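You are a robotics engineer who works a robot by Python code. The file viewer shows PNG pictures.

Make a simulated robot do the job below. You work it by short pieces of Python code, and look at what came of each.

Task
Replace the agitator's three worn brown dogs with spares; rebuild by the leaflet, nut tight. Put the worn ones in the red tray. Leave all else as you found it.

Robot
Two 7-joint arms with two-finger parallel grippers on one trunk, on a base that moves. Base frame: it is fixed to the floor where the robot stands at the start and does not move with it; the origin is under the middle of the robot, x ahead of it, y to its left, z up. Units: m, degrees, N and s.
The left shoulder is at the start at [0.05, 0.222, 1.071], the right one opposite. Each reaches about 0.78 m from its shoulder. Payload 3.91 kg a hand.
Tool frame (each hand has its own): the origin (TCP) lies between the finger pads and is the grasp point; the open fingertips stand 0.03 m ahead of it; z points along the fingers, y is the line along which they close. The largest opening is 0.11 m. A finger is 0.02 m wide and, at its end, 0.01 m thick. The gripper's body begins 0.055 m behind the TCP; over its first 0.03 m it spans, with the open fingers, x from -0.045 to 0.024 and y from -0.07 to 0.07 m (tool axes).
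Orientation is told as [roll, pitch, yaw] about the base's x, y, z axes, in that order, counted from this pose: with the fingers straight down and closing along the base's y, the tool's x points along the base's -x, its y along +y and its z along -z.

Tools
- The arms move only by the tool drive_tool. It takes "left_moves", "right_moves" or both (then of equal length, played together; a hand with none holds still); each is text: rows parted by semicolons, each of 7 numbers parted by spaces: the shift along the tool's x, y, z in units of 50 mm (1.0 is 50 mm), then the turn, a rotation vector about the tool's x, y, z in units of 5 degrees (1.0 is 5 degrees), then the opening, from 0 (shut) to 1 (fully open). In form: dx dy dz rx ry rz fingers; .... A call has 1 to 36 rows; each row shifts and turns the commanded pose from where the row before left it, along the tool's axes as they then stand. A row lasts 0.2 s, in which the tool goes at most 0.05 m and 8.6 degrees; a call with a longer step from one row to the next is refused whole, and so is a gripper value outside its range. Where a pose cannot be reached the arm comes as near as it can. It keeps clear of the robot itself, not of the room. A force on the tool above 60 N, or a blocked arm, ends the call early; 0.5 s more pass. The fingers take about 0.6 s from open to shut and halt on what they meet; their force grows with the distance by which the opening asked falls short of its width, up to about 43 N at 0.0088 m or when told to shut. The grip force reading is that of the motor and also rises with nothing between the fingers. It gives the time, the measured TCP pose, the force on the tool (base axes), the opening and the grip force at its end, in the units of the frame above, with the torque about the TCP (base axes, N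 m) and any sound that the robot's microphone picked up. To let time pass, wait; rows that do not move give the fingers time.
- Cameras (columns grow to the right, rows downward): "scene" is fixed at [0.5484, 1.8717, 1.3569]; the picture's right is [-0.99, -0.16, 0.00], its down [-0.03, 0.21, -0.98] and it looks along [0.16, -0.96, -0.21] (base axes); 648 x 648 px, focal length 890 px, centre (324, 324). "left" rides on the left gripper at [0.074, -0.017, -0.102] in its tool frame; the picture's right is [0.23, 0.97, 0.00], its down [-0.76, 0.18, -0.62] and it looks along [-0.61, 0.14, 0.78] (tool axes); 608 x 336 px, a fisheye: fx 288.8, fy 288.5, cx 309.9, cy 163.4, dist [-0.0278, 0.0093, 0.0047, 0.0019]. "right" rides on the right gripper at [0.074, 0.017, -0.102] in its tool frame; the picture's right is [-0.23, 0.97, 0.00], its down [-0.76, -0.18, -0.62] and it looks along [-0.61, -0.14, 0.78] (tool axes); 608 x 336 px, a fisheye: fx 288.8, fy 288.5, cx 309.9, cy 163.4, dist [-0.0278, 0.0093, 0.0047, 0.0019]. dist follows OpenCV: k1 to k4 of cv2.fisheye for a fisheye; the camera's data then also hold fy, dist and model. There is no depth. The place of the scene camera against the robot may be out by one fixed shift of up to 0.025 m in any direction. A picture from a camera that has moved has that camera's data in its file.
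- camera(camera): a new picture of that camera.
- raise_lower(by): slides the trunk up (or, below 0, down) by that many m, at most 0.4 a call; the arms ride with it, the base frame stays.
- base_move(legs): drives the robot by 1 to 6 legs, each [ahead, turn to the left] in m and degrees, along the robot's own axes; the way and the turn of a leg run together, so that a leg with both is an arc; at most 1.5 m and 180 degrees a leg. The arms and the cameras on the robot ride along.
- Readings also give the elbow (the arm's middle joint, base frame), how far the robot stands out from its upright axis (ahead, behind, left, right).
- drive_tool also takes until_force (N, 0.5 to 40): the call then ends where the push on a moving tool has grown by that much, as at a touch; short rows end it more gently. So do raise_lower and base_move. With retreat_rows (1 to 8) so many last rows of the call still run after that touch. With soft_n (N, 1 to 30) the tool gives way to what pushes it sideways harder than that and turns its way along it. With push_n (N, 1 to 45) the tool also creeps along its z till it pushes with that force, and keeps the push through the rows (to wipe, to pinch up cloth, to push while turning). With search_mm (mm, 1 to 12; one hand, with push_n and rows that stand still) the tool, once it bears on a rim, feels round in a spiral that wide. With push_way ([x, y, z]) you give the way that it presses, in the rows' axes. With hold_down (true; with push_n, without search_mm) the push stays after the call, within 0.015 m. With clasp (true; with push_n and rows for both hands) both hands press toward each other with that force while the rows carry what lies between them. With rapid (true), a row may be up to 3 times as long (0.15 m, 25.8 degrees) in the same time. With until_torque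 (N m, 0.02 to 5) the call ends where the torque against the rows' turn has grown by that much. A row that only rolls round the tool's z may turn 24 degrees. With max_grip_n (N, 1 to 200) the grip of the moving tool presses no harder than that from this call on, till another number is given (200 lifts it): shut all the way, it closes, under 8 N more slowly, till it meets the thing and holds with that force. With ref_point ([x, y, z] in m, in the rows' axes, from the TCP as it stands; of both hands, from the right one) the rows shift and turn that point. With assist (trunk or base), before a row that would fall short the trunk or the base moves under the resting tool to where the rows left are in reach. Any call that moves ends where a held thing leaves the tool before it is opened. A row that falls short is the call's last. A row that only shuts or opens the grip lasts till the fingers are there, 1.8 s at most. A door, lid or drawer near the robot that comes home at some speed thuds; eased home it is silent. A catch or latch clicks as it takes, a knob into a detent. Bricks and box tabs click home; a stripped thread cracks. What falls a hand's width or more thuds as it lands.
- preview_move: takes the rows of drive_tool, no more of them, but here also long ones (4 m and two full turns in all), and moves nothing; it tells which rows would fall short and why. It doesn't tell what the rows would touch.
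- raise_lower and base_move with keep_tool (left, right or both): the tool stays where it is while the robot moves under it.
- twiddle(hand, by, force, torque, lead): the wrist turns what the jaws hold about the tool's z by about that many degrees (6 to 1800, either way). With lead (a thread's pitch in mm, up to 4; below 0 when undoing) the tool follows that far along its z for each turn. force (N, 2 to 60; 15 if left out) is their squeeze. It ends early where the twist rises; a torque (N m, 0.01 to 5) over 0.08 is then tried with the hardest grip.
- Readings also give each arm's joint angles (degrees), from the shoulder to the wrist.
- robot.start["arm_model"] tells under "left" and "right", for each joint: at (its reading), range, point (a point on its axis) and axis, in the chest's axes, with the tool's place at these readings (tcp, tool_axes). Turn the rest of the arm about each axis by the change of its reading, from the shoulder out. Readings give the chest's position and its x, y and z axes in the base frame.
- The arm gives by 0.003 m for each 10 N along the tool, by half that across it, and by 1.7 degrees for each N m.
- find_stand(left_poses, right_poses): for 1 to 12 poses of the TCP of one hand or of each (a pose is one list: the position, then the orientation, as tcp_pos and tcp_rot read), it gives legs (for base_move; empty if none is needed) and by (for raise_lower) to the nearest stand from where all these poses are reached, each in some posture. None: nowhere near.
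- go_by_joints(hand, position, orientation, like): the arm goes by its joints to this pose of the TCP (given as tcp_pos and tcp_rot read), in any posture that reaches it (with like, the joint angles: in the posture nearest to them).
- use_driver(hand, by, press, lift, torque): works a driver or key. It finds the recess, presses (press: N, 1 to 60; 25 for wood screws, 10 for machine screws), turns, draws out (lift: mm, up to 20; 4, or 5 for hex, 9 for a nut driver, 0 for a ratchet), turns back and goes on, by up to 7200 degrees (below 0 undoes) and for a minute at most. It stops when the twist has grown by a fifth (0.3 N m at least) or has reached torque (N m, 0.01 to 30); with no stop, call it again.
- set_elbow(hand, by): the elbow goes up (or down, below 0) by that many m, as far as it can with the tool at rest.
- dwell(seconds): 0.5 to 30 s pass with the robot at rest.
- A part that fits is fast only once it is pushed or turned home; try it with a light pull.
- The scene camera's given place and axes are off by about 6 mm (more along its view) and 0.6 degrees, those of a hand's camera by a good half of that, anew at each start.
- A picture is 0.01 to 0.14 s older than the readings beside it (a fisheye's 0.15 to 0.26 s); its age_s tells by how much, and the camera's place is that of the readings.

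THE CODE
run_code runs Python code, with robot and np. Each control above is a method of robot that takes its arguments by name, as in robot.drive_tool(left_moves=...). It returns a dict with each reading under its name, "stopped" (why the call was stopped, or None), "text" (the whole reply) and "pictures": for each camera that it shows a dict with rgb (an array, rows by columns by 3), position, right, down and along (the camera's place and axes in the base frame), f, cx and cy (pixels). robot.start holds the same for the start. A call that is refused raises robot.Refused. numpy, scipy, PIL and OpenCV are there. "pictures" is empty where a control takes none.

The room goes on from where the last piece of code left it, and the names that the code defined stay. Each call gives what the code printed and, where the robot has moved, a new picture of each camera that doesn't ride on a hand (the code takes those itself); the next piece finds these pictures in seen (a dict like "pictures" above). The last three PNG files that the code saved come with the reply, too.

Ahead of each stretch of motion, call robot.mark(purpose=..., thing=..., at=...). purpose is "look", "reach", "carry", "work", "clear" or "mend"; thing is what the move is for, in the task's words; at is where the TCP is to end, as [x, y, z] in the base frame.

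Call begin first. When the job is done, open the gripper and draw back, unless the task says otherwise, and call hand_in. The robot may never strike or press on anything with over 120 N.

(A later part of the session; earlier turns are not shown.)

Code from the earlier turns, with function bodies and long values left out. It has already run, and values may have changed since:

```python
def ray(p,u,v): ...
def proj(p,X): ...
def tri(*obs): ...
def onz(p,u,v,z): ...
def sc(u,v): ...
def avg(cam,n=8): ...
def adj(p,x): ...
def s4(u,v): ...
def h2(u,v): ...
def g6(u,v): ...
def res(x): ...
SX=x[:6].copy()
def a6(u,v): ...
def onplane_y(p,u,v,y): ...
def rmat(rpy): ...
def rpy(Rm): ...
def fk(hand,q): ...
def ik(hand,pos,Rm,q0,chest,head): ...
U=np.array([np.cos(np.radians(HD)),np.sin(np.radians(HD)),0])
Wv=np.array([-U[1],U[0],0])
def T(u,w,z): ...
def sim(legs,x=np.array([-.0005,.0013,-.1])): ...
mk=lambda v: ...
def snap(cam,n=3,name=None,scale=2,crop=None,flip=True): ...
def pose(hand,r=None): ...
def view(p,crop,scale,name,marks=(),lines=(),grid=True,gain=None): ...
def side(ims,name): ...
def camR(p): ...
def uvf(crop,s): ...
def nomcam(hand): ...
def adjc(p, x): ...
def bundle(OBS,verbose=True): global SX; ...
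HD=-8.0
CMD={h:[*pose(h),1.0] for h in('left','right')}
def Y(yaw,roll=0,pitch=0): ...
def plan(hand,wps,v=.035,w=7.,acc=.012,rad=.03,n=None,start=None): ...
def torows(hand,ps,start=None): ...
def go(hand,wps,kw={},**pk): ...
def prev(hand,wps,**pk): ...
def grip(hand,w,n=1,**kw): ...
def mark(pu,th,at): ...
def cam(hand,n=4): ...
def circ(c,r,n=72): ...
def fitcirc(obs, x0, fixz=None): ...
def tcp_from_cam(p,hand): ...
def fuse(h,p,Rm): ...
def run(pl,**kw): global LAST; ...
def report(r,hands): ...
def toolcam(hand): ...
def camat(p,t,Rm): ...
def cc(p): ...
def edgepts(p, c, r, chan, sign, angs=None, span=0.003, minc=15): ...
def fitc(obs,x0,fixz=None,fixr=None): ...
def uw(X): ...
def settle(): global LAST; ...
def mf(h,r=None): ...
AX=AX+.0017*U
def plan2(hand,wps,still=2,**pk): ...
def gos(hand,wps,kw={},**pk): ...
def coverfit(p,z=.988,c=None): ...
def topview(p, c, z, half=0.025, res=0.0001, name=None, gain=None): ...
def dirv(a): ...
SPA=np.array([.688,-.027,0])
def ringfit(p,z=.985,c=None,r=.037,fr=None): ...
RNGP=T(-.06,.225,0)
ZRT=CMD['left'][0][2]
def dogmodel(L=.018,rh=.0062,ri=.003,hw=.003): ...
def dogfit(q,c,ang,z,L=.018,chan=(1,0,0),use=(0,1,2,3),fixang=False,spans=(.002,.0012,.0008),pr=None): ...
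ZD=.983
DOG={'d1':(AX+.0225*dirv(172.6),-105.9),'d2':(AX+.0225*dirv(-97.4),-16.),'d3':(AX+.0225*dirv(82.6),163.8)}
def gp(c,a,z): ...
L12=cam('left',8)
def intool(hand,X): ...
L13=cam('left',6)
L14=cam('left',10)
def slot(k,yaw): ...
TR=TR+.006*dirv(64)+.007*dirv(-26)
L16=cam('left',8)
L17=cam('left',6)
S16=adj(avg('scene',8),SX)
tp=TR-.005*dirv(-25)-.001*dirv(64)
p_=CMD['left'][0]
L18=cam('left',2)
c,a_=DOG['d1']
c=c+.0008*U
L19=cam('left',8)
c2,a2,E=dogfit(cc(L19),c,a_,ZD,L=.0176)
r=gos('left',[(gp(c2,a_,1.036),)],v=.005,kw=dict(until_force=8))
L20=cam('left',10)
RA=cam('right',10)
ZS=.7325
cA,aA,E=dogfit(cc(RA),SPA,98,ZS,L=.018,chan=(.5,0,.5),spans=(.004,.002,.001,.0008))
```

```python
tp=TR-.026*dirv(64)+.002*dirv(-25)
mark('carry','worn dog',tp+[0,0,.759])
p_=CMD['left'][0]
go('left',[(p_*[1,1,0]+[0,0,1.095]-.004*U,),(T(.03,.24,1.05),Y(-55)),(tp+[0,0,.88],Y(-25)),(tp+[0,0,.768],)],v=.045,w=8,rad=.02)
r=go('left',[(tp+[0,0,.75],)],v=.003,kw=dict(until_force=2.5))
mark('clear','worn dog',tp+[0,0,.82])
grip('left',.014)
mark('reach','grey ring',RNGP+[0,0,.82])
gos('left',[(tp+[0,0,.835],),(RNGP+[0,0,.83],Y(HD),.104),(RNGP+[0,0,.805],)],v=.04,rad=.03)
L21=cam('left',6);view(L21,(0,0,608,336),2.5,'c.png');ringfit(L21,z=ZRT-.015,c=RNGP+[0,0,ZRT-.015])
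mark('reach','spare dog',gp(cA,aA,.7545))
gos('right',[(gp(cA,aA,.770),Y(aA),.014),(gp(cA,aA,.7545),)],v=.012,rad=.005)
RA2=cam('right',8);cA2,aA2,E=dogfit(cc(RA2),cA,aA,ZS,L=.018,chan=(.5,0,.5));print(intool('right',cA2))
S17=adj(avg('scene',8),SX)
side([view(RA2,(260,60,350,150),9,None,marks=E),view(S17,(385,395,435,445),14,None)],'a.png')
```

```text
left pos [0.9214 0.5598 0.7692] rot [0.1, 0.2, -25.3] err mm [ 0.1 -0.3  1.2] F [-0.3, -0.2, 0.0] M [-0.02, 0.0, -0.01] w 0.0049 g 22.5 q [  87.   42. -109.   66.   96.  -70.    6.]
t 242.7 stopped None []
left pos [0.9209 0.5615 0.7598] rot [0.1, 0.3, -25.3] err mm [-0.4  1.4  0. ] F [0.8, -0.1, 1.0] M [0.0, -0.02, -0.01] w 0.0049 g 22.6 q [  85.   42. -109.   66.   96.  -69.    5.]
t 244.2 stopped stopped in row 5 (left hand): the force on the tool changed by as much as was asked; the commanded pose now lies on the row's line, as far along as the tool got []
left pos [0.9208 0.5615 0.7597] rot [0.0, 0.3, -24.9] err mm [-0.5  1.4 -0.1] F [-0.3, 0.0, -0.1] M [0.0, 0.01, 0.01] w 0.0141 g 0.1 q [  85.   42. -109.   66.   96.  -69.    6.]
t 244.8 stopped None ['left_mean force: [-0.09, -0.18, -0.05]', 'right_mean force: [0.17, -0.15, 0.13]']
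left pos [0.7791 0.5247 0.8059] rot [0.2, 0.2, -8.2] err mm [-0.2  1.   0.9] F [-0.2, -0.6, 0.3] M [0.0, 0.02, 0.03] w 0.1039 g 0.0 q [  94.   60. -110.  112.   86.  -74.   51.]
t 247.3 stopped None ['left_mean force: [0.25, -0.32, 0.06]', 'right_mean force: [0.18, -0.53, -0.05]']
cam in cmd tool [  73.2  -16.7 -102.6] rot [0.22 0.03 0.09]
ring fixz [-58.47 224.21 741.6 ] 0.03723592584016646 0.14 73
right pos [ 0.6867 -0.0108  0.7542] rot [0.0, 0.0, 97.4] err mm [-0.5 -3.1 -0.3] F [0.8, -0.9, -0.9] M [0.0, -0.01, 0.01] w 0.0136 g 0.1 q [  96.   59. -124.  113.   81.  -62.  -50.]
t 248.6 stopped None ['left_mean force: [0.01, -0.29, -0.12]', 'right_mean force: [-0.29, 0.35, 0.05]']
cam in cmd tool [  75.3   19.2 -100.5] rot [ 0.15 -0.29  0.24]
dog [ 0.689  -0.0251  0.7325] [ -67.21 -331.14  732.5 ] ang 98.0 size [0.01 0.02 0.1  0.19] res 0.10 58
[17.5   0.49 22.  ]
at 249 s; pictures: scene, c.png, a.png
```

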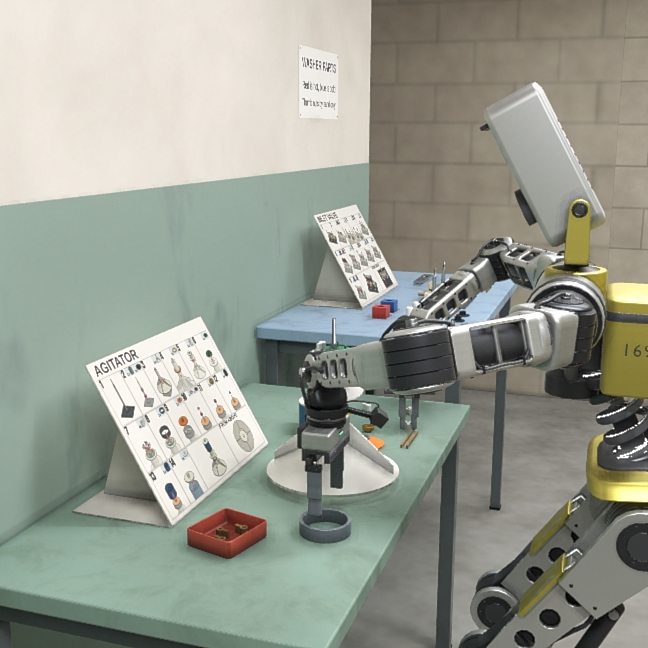

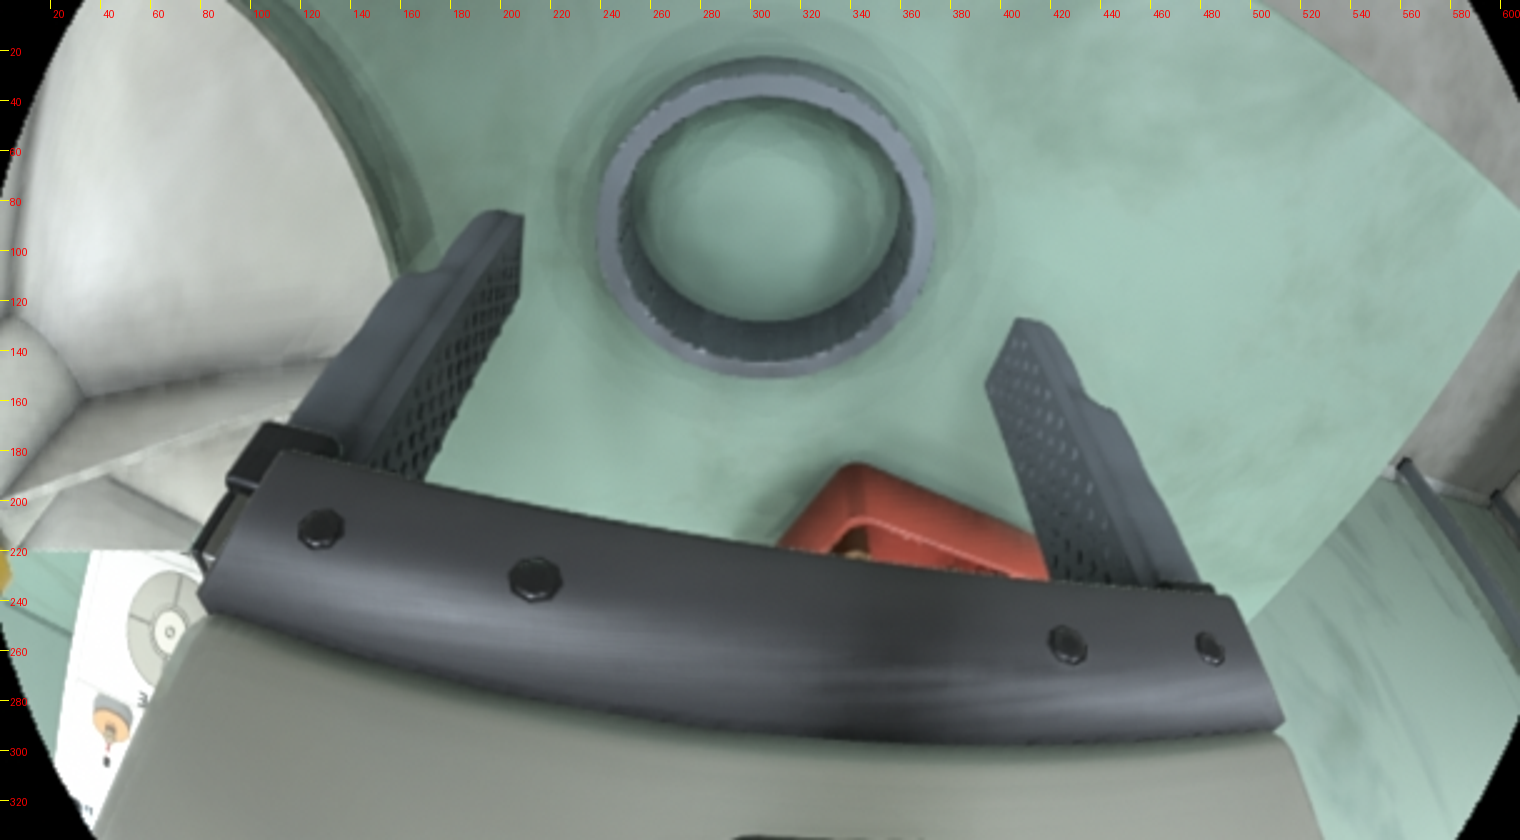

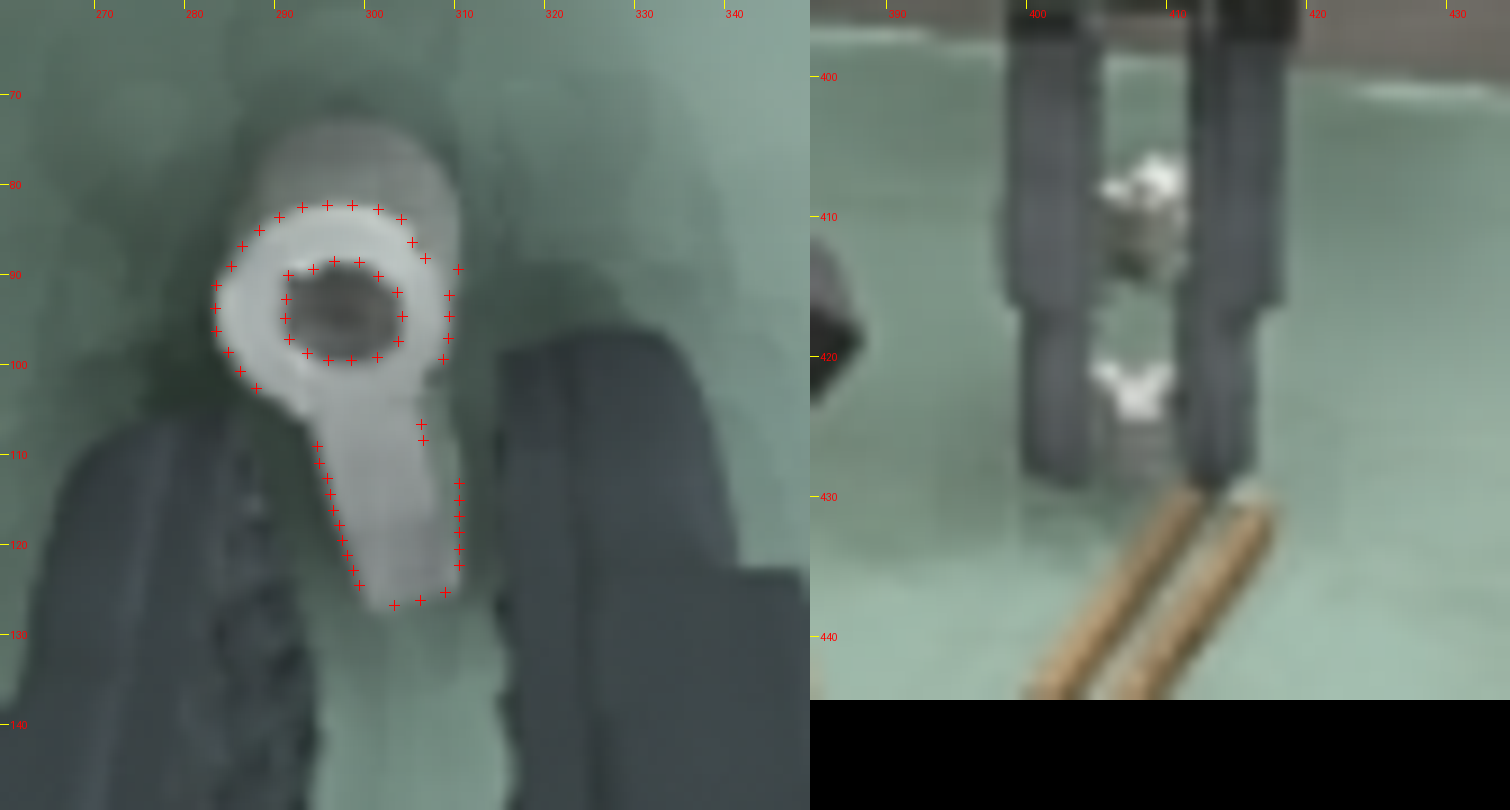

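```python
grip('right',0,max_grip_n=30)
RA3=cam('right',8);cA3,aA3,E=dogfit(cc(RA3),cA2,aA,ZS,L=.018,chan=(.5,0,.5),use=(0,1),fixang=True);print(intool('right',cA3))
c,a_=DOG['d3']
p_=CMD['right'][0]
wps=[(p_+[0,0,.08],),(T(-.03,-.20,1.06),Y(135)),(gp(c,a_,1.105)-.03*Wv,Y(160)),(gp(c,a_,1.105),Y(a_)),(gp(c,a_,1.04),)]
prev('right',wps,v=.045,w=8,rad=.02)
mark('carry','spare dog',gp(c,a_,1.0055))
gos('right',wps,v=.045,w=8,rad=.02)
RA4=cam('right',12);S18=adj(avg('scene',8),SX)
q=cc(RA4)
view(RA4,(250,0,420,135),7,'a.png',marks=[proj(q,DOG[k][0]+[0,0,.980]) for k in DOG],lines=[proj(q,circ(T(0,0,.969),.036))])
side([view(RA3,(260,60,350,150),9,None,marks=E),view(S18,(300,305,370,370),12,None)],'b.png')
```

```text
right pos [ 0.6867 -0.0108  0.7543] rot [0.0, 0.0, 97.4] err mm [-0.5 -3.1 -0.2] F [-0.6, 0.3, -0.1] M [0.0, 0.02, 0.02] w 0.0047 g 28.9 q [  96.   59. -124.  113.   81.  -62.  -50.]
t 249.4 stopped None ['left_mean force: [0.27, 0.01, -0.53]', 'right_mean force: [0.16, 0.11, 0.16]']
cam in cmd tool [  75.2   19.2 -100.6] rot [ 0.14 -0.28  0.23]
dog [ 0.6897 -0.0249  0.7325] [ -66.59 -330.79  732.5 ] ang 97.7 size [ 0.15 -0.19  0.    0.  ] res 0.08 36
[17.35 -0.21 22.  ]
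right 18 every row is in reach
right pos [0.791  0.3175 1.0384] rot [0.3, 0.3, 163.6] err mm [-0.1 -1.9 -1.6] F [0.2, -0.1, 0.1] M [-0.01, 0.01, 0.0] w 0.0047 g 28.1 q [ 116.   -1.  -96.   68.  116.  -94. -103.]
t 253.5 stopped None ['left_mean force: [0.31, 0.06, -0.15]', 'right_mean force: [-0.03, 0.43, -0.62]']
cam in cmd tool [ 72.5  17.8 -99.1] rot [ 0.43 -0.04  0.43]
at 254 s; pictures: scene, a.png, b.png
```

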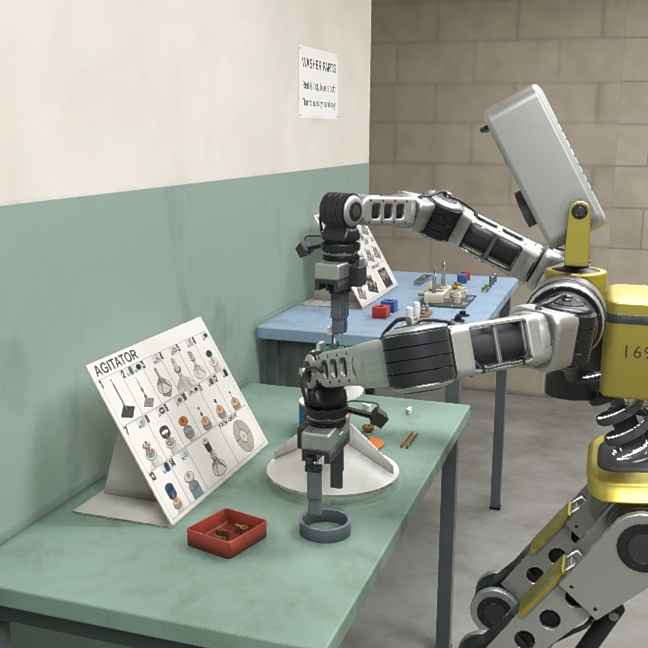

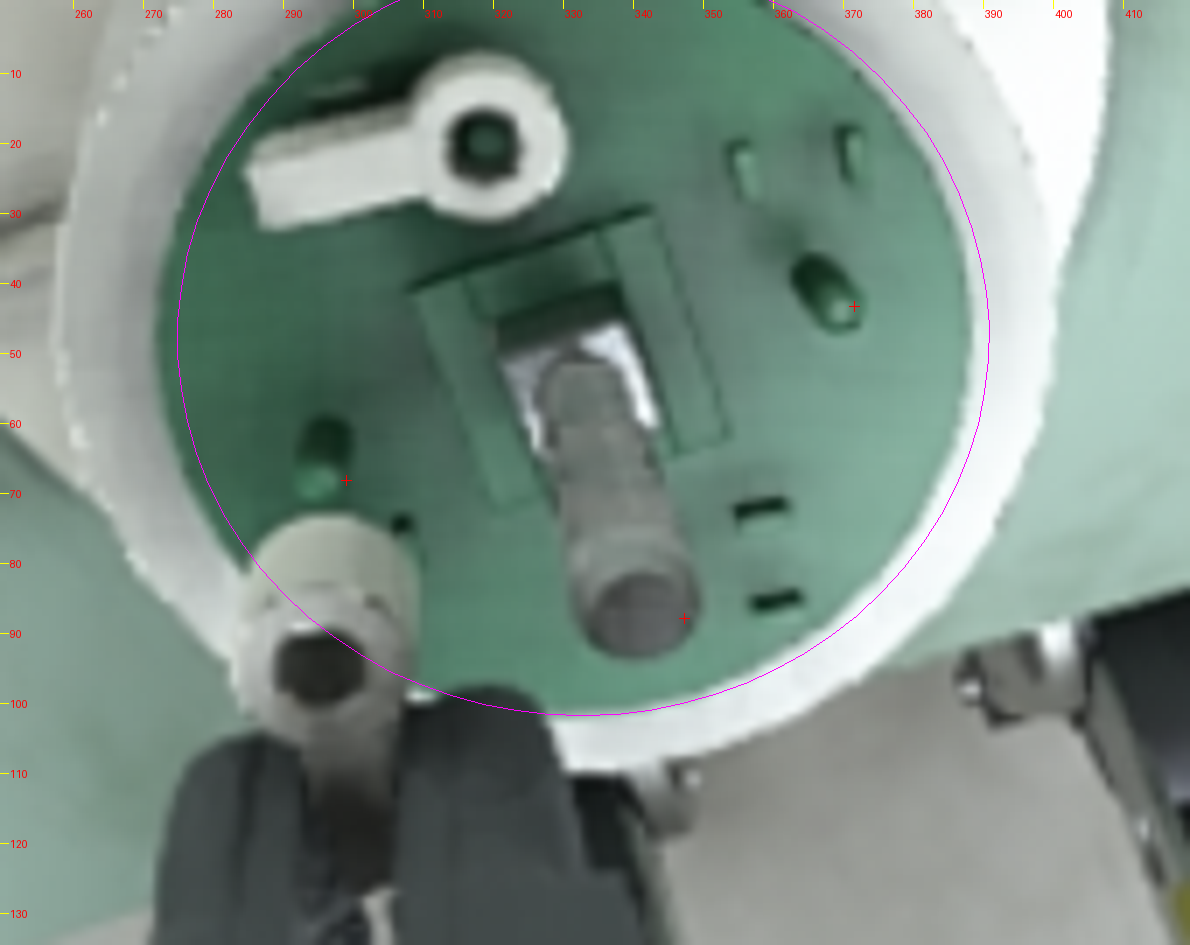

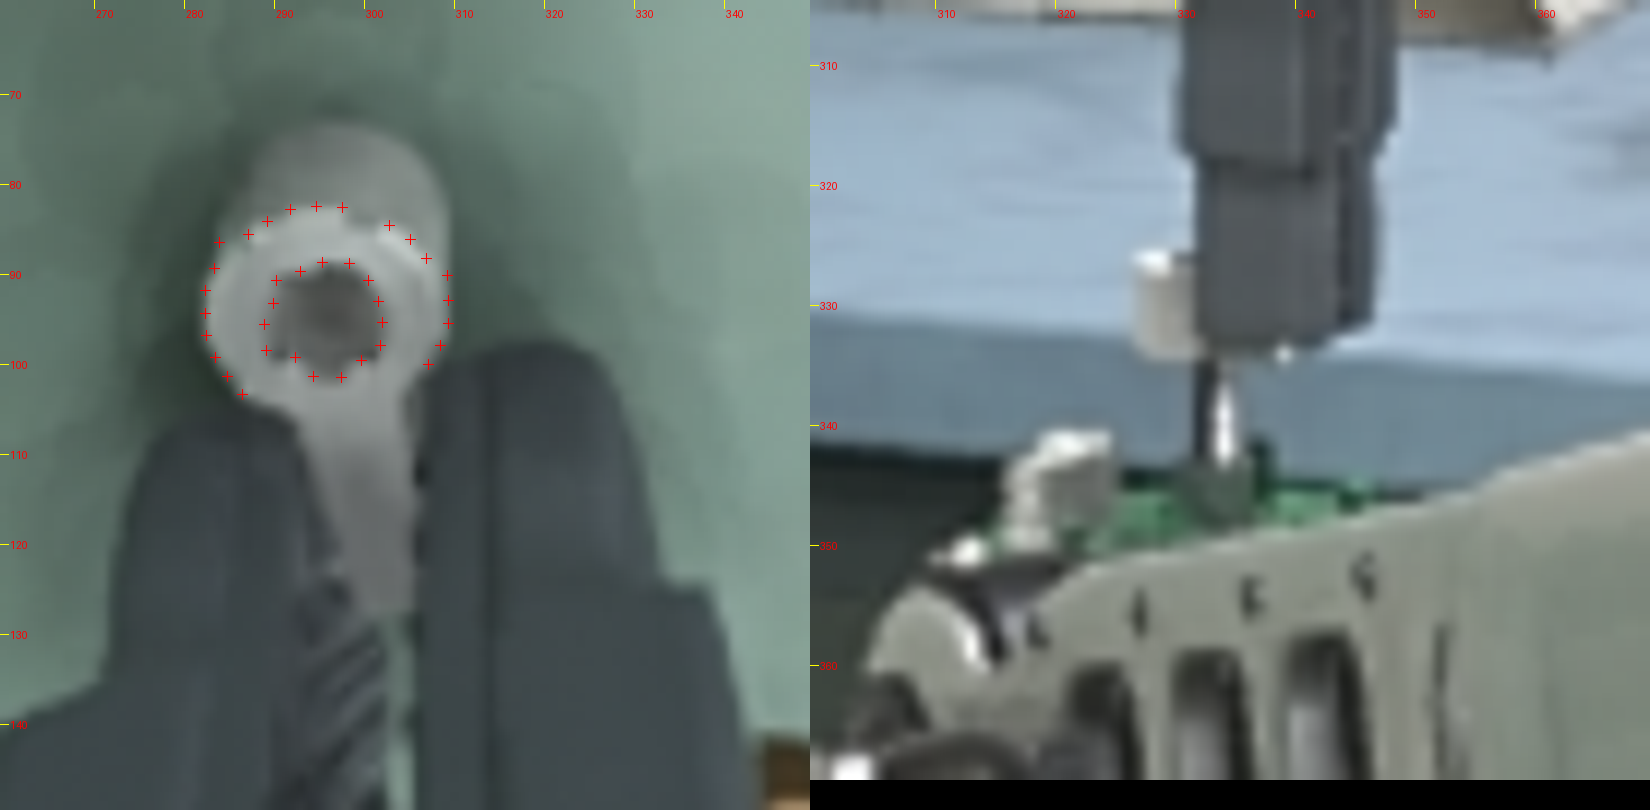

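```python
def discfit(p,z=.969,fr=None,c=None):
    q=cc(p);c=T(0,0,z) if c is None else c
    e_=edgepts(q,c,.036,[1,0,0],-1,minc=40,span=.004)
    x,m,k=fitc([(q,e_)],[*c[:2],z,.036],**(dict(fixz=z) if fr is None else dict(fixr=fr)));print('disc',uw(x),'r %.2f'%(x[3]*1000),m,k);return x,e_
for p in(L12,L13,L14,L16,L17,L19,L20):discfit(p)
x,e_=discfit(RA4)
WH=(AX+.0225*dirv(-7.4),73.8)
for p in (L19,L20):dogfit(cc(p),*WH,ZD,L=.018,pr='white L')
cw,aw,E=dogfit(cc(RA4),WH[0]+x[:3]-T(0,0,.969),WH[1],ZD,L=.018,pr='white R')
q=cc(RA4)
for nm,uv,z in[('pin3 top',(295.1,68),.979),('pin3 base',(295.8,62.8),.969),('pin2 top',(369,43.6),.979),('pin2 base',(366.2,39.5),.969)]:
    X=onz(q,*uv,z);print(nm,uw(X),intool('right',X))
hh,_,E2=dogfit(q,CMD['right'][0]-.01735*dirv(163.8),163.8,CMD['right'][0][2]-.022,use=(1,),fixang=True);print(intool('right',hh))
view(RA4,(260,0,400,125),8,'a.png',marks=e_+E+E2)
```

```text
disc [  0.98   0.49 969.  ] r 36.24 0.16 59
disc [  0.73   0.59 969.  ] r 36.23 0.19 55
disc [  0.54   0.37 969.  ] r 35.97 0.14 60
disc [  0.04  -0.38 969.  ] r 36.26 0.21 56
disc [ -0.56  -0.5  969.  ] r 36.30 0.14 47
disc [  0.31   1.08 969.  ] r 35.62 0.11 55
disc [  0.38   0.78 969.  ] r 35.76 0.13 55
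disc [  0.79   1.6  969.  ] r 36.11 0.08 49
white L [0.8277 0.2896 0.983 ] [ 22.86   0.78 983.  ] ang 73.6 size [-0.14  0.07 -0.01  0.75] res 0.08 60
white L [0.8279 0.2892 0.983 ] [ 23.08   0.39 983.  ] ang 73.6 size [-0.13  0.06 -0.04  0.69] res 0.09 59
white R [0.8292 0.2902 0.983 ] [ 24.25   1.63 983.  ] ang 73.6 size [0.57 0.45 0.96 0.32] res 0.10 56
pin3 top [  0.14  24.79 979.  ] [17.81 -2.36 61.  ]
pin3 base [  0.19  24.84 969.  ] [17.84 -2.42 71.  ]
pin2 top [  0.5  -21.06 979.  ] [24.22 43.04 61.  ]
pin2 base [  0.53 -21.18 969.  ] [24.27 43.16 71.  ]
dog [0.808 0.315 1.018] [  -0.48   22.94 1018.  ] ang 163.8 size [ 0.   -0.07  0.    0.  ] res 0.10 15
[17.43 -0.44 22.  ]
at 254 s; pictures: a.png
```

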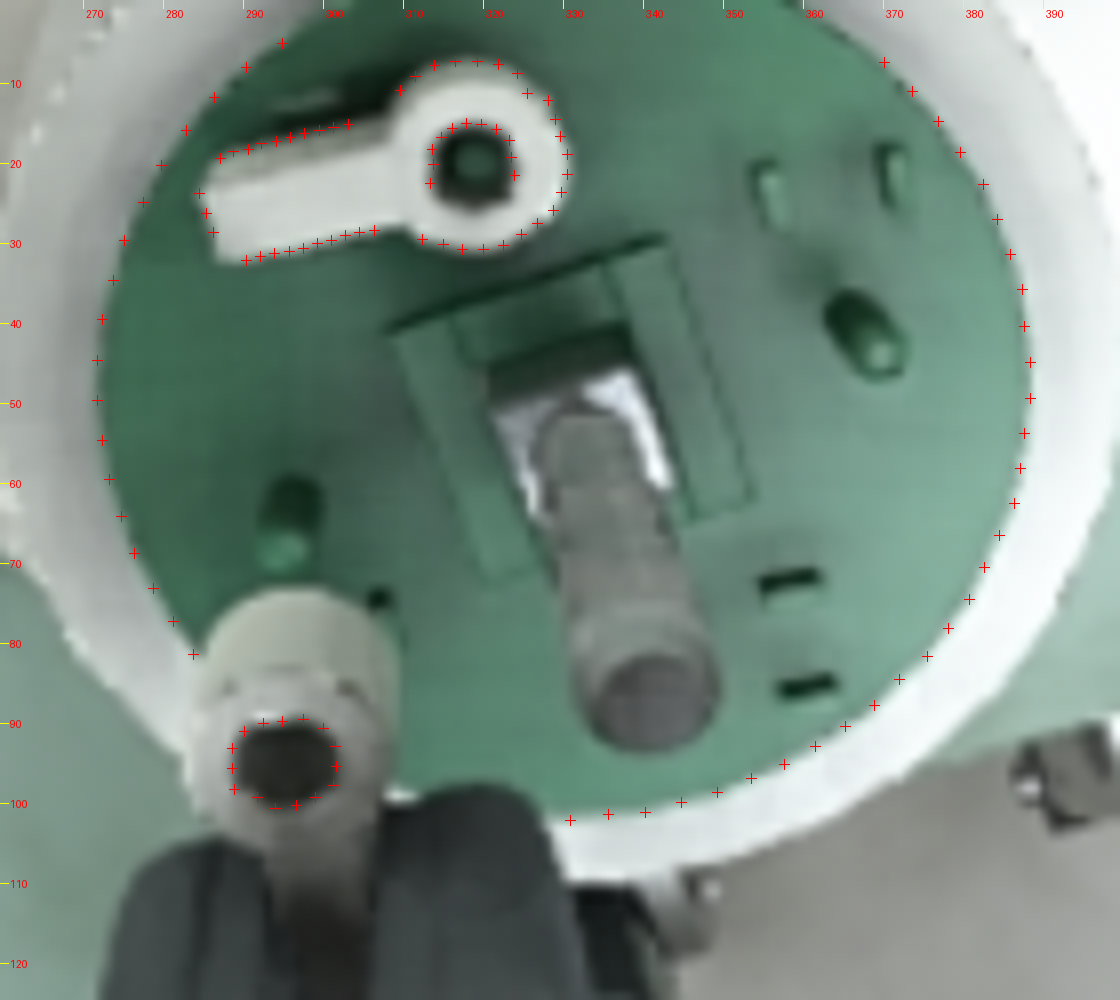

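```python
p_=CMD['right'][0]+.00105*U+.0015*Wv
gos('right',[(p_*[1,1,0]+[0,0,1.022],)],v=.008)
RA5=cam('right',10);q=cc(RA5)
x,e_=discfit(RA5,c=T(.001,.0015,.969));x2,_=discfit(RA5,fr=.036,c=T(.001,.0015,.969))
hh,_,E2=dogfit(q,CMD['right'][0]-.01735*dirv(163.8),163.8,CMD['right'][0][2]-.022,use=(1,),fixang=True);print(intool('right',hh))
for xx in(x,x2):print('pin from disc',intool('right',xx[:3]+.0227*dirv(82.6)))
view(RA5,(260,0,400,125),8,'a.png',marks=e_+E2)
```

```text
right pos [0.7916 0.3192 1.0228] rot [0.3, 0.3, 163.6] err mm [-0.8 -1.6  0.8] F [0.0, 0.2, -1.2] M [0.0, 0.02, 0.0] w 0.0047 g 28.8 q [ 114.   -1.  -97.   69.  115.  -92. -102.]
t 254.6 stopped None ['left_mean force: [-0.37, -0.2, 0.2]', 'right_mean force: [0.11, 0.51, -0.09]']
cam in cmd tool [  72.2   19.5 -101.2] rot [0.43 0.05 0.33]
disc [  0.75   1.6  969.  ] r 36.26 0.07 52
disc [  1.11   1.57 970.11] r 36.00 0.07 52
dog [0.8093 0.3162 1.    ] [   0.65   24.32 1000.  ] ang 163.8 size [ 0.   -0.09  0.    0.  ] res 0.16 15
[17.53 -0.33 22.  ]
pin from disc [17.16 -0.26 53.  ]
pin from disc [17.52 -0.28 51.89]
at 255 s; pictures: scene, a.png
```

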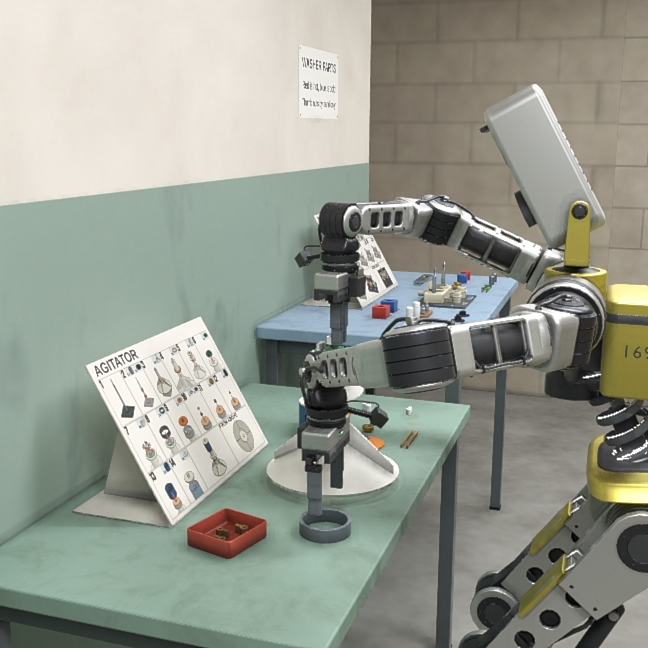

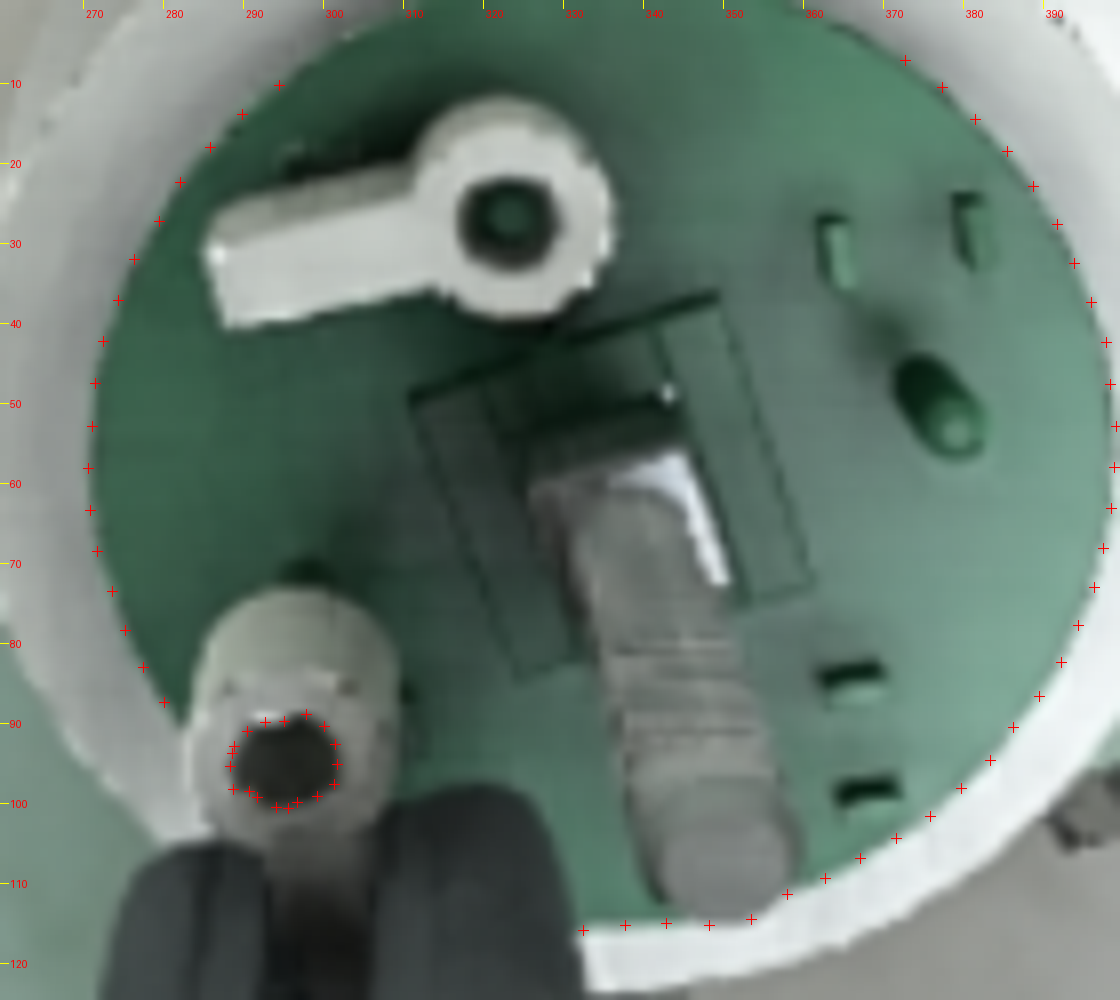

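```python
mark('work','spare dog',p_*[1,1,0]+[0,0,1.006])
r=go('right',[(p_*[1,1,0]+[0,0,1.001],)],v=.002,kw=dict(until_force=3))
RA6=cam('right',8);q=cc(RA6);S19=adj(avg('scene',8),SX)
x2,_=discfit(RA6,fr=.036,c=T(.001,.0015,.969));print('disc in tool',intool('right',x2[:3]))
side([view(RA6,(260,10,400,135),7,None),view(S19,(300,305,370,370),12,None)],'a.png')
```

```text
right pos [0.793  0.3204 1.0031] rot [0.3, 0.3, 163.6] err mm [ 0.6 -0.4  0. ] F [-0.9, -0.1, 0.8] M [0.01, -0.01, 0.01] w 0.0047 g 28.9 q [ 112.   -1.  -97.   71.  113.  -91. -101.]
t 257.4 stopped stopped in row 11 (right hand): the force on the tool changed by as much as was asked; the commanded pose now lies on the row's line, as far along as the tool got []
cam in cmd tool [  73.2   18.1 -103. ] rot [ 0.44 -0.1   0.46]
disc [  0.72   1.21 968.37] r 36.00 0.08 48
disc in tool [20.65 22.56 34.73]
at 257 s; pictures: scene, a.png
```

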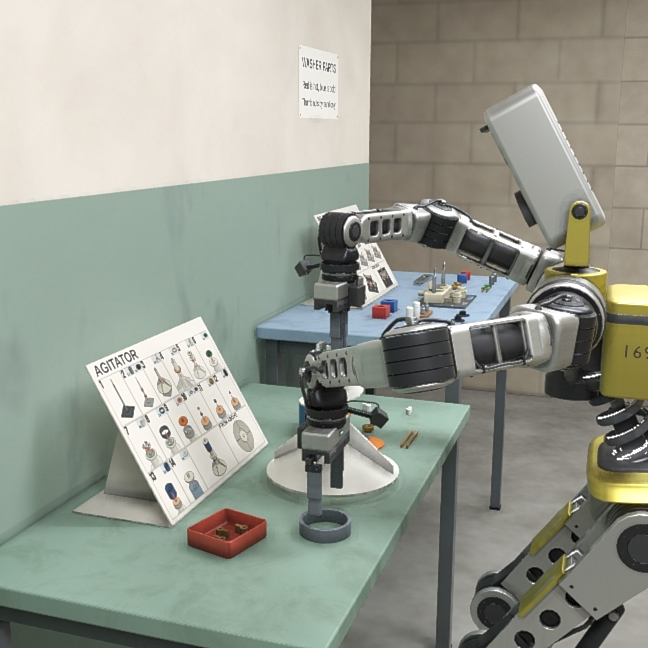

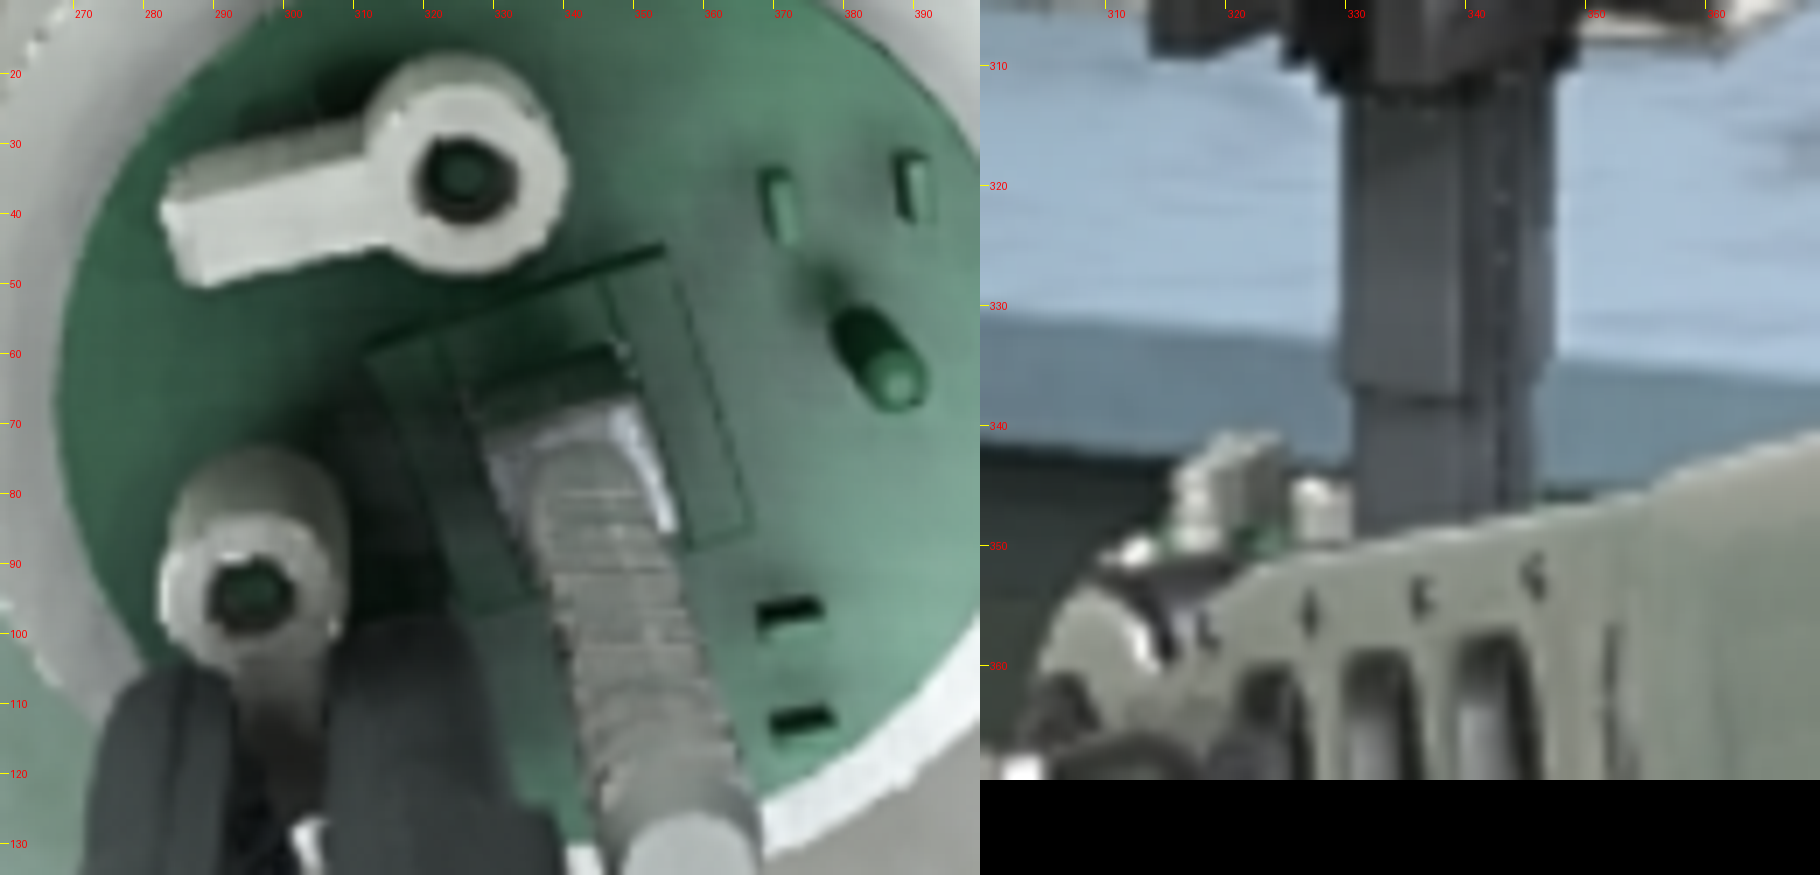

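```python
mark('clear','spare dog',p_*[1,1,0]+[0,0,1.09])
grip('right',.013)
gos('right',[(p_*[1,1,0]+[0,0,1.03],)],v=.01)
RA7=cam('right',8);x2,_=discfit(RA7,fr=.036,c=T(.001,.0015,.969))
cN,aN,E=dogfit(cc(RA7),DOG['d3'][0]+x2[:3]-T(0,0,.969),163.8,x2[2]+.014,chan=(1,0,0));print('rel to disc',(cN-x2[:3])*1000,DOG['d3'][0]-AX)
view(RA7,(260,0,400,125),8,'a.png',marks=E)
SPB=np.array([.6955,-.1245,0]);aB=-101
wps=[(p_*[1,1,0]+[0,0,1.105],),(T(0,-.17,1.08),Y(95)),(T(-.03,-.36,.98),Y(0)),(gp(SPB,aB,.85),Y(-80)),(gp(SPB,aB,.78),Y(aB),.016)]
psB=plan2('right',wps,v=.04,w=8.4,rad=.025);print(len(psB));print(robot.preview_move(right_moves=torows('right',psB[1::2]))['text'])
```

```text
right pos [0.7929 0.3204 1.003 ] rot [0.3, 0.3, 163.6] err mm [ 0.5 -0.4 -0.1] F [-1.1, -0.5, -0.4] M [0.0, -0.01, 0.0] w 0.0127 g 0.0 q [ 112.   -1.  -97.   71.  113.  -91. -101.]
t 257.9 stopped None ['left_mean force: [0.01, 0.0, 0.24]', 'right_mean force: [-0.06, -0.13, 0.12]']
right pos [0.7917 0.3197 1.0299] rot [0.3, 0.3, 163.6] err mm [-0.7 -1.1 -0.1] F [0.0, -0.6, 0.1] M [0.0, -0.03, 0.06] w 0.0127 g 0.1 q [ 114.   -1.  -95.   68.  114.  -94. -102.]
t 259.2 stopped None ['left_mean force: [-0.22, 0.06, 0.24]', 'right_mean force: [0.39, -0.4, 0.17]']
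cam in cmd tool [  72.8   19.  -101. ] rot [ 0.41 -0.02  0.3 ]
disc [  0.84   1.94 968.99] r 36.00 0.07 52
dog [0.8098 0.3166 0.983 ] [  1.1   24.79 982.99] ang 164.2 size [ 0.07  0.01 -0.05  0.12] res 0.08 54
rel to disc [ 3.6651 22.5544 14.    ] [0.0029 0.0223 0.    ]
39
every row is in reach
at 259 s; pictures: scene, a.png
```

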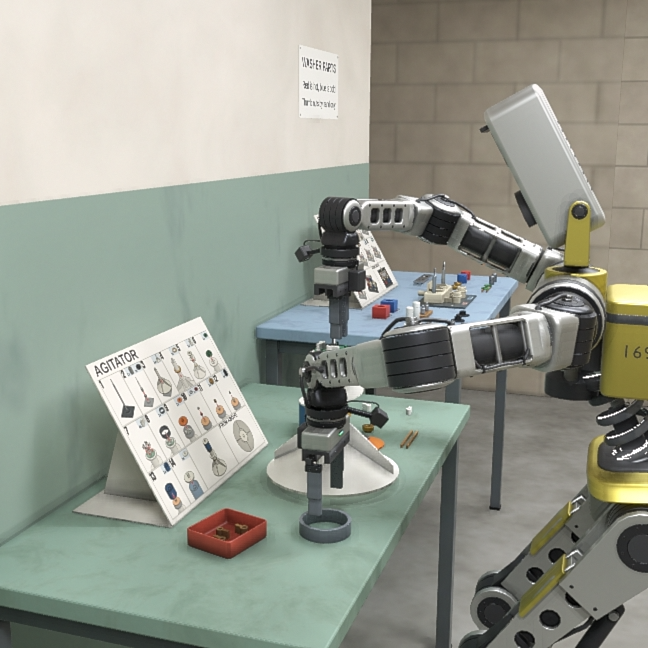

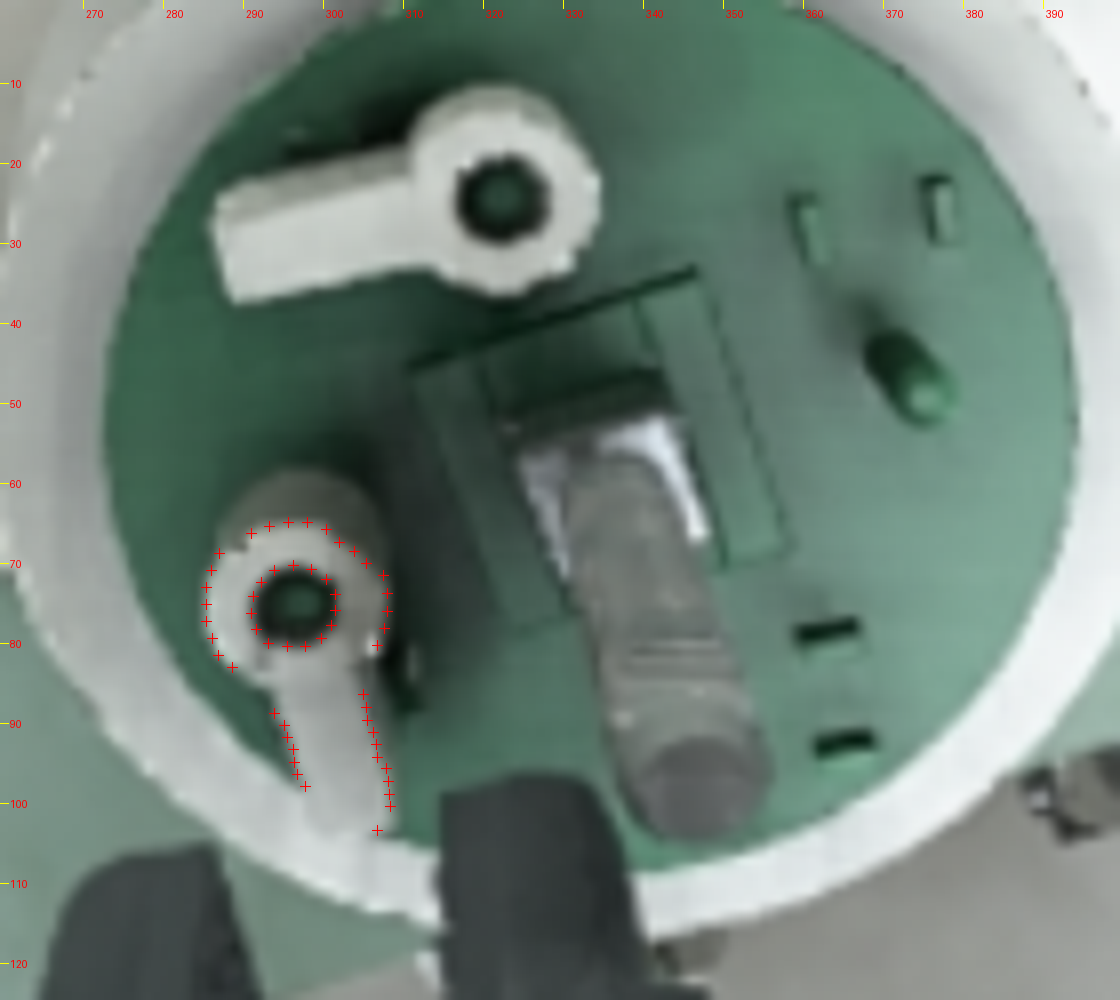

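```python
wps=[(p_*[1,1,0]+[0,0,1.105],Y(162)),(T(0,-.17,1.08),Y(95)),(T(-.03,-.36,.98),Y(0)),(gp(SPB,aB,.85),Y(-80)),(gp(SPB,aB,.78),Y(aB),.016)]
psB=plan('right',wps,v=.042,w=8.55,acc=.018,rad=.025);print(len(psB))
mark('reach','spare dog',gp(SPB,aB,.755))
run({'right':psB});settle()
RB1=cam('right',8)
cB,aB2,E=dogfit(cc(RB1),SPB,aB,ZS,L=.018,chan=(.5,0,.5),spans=(.004,.003,.002,.001,.0008));print(intool('right',cB))
view(RB1,(260,40,350,130),10,'a.png',marks=E)
```

```text
35
right pos [ 0.6896 -0.1446  0.7812] rot [0.1, 0.0, -101.4] err mm [-2.6 -2.9  1.2] F [0.8, 0.0, -0.1] M [-0.01, -0.04, 0.0] w 0.0161 g 0.0 q [ 102.   74. -123.  100.   90.  -68.  119.]
t 266.9 stopped None []
cam in cmd tool [  71.8   15.6 -102.8] rot [ 0.13 -0.26  0.27]
dog [ 0.6967 -0.1205  0.7325] [ -45.33 -424.31  732.5 ] ang -100.5 size [ 0.02 -0.01 -0.07  0.34] res 0.11 60
[21.66  0.47 47.5 ]
at 267 s; pictures: scene, a.png
```

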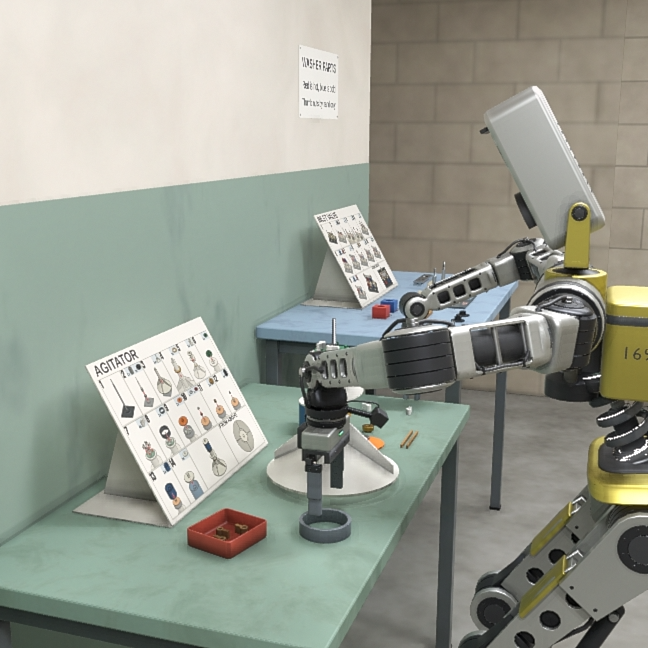

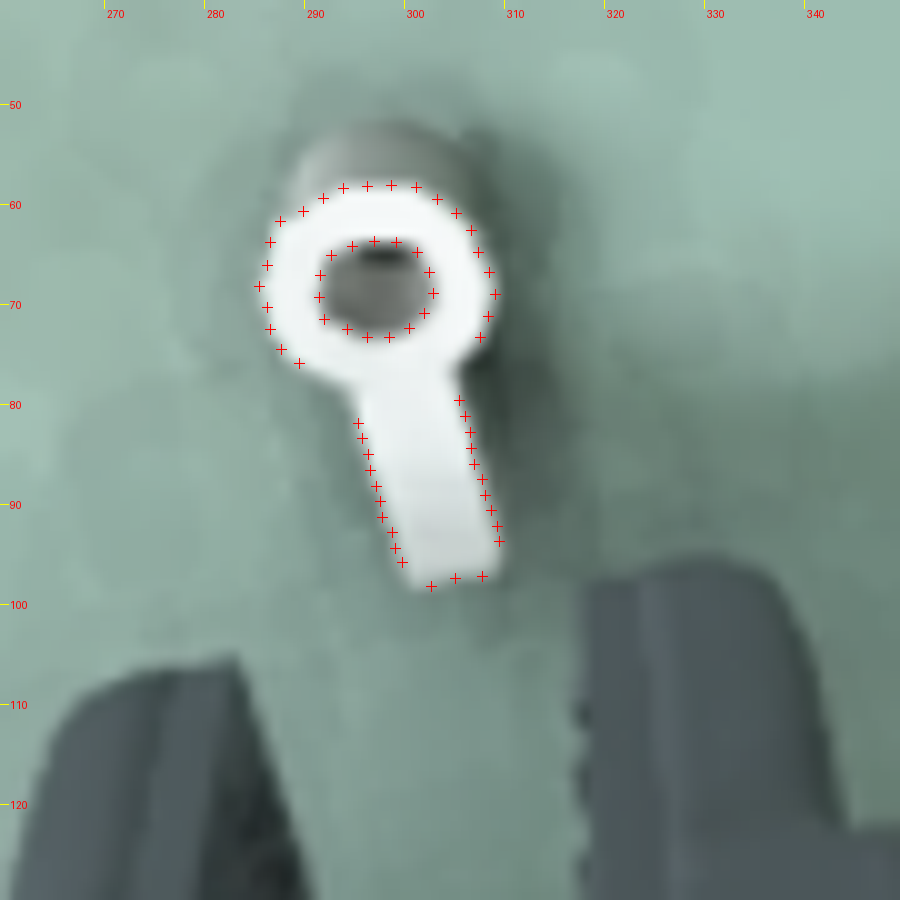

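```python
aB=aB2
gos('right',[(gp(cB,aB,.768),Y(aB),.014),(gp(cB,aB,.7545),)],v=.012,rad=.005)
RB2=cam('right',6);cB2,aB3,E=dogfit(cc(RB2),cB,aB,ZS,L=.018,chan=(.5,0,.5));h=intool('right',cB2);print(h)
assert 16.3<h[0]<19 and abs(h[1])<1.5
grip('right',0,max_grip_n=30)
RB3=cam('right',6);cB3,_,E=dogfit(cc(RB3),cB2,aB,ZS,L=.018,chan=(.5,0,.5),use=(0,1),fixang=True);print(intool('right',cB3))
c,a_=DOG['d1'];c=c+.0008*U+.0015*Wv
p_=CMD['right'][0]
wps=[(p_+[0,0,.09],),(T(-.03,-.22,1.06),Y(-103)),(gp(c,a_,1.105)-.03*Wv,),(gp(c,a_,1.105),Y(a_)),(gp(c,a_,1.04),)]
prev('right',wps+[(gp(c,a_,1.0),)],v=.045,w=8,rad=.02)
view(RB3,(260,60,350,150),9,'a.png',marks=E)
```

```text
right pos [ 0.693  -0.1393  0.755 ] rot [-0.1, 0.1, -100.9] err mm [-0.6 -1.6  0.5] F [-0.2, 0.3, 0.7] M [0.03, -0.03, 0.0] w 0.0138 g 0.0 q [  98.   71. -124.   98.   89.  -64.  119.]
t 268.5 stopped None ['left_mean force: [-0.41, -0.08, -0.14]', 'right_mean force: [-0.29, 0.14, -0.01]']
cam in cmd tool [  72.8   16.8 -102.4] rot [ 0.07 -0.35  0.28]
dog [ 0.6959 -0.1204  0.7325] [ -46.17 -424.3   732.5 ] ang -97.3 size [-0.16 -0.05  0.61  0.11] res 0.11 58
[17.48 -0.84 22.  ]
right pos [ 0.693  -0.1393  0.755 ] rot [-0.1, 0.1, -100.9] err mm [-0.6 -1.6  0.5] F [0.1, 0.3, 0.1] M [0.03, -0.03, -0.01] w 0.0048 g 25.7 q [  98.   71. -124.   98.   89.  -64.  119.]
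t 269.7 stopped None ['left_mean force: [0.0, 0.07, -0.1]', 'right_mean force: [0.1, 0.04, 0.2]']
cam in cmd tool [  72.8   16.8 -102.5] rot [ 0.08 -0.35  0.28]
dog [ 0.6965 -0.121   0.7325] [ -45.49 -424.86  732.5 ] ang -100.5 size [-0.03  0.07  0.    0.  ] res 0.09 37
[16.94 -0.14 22.  ]
right 20 every row is in reach
at 270 s; pictures: scene, a.png
```

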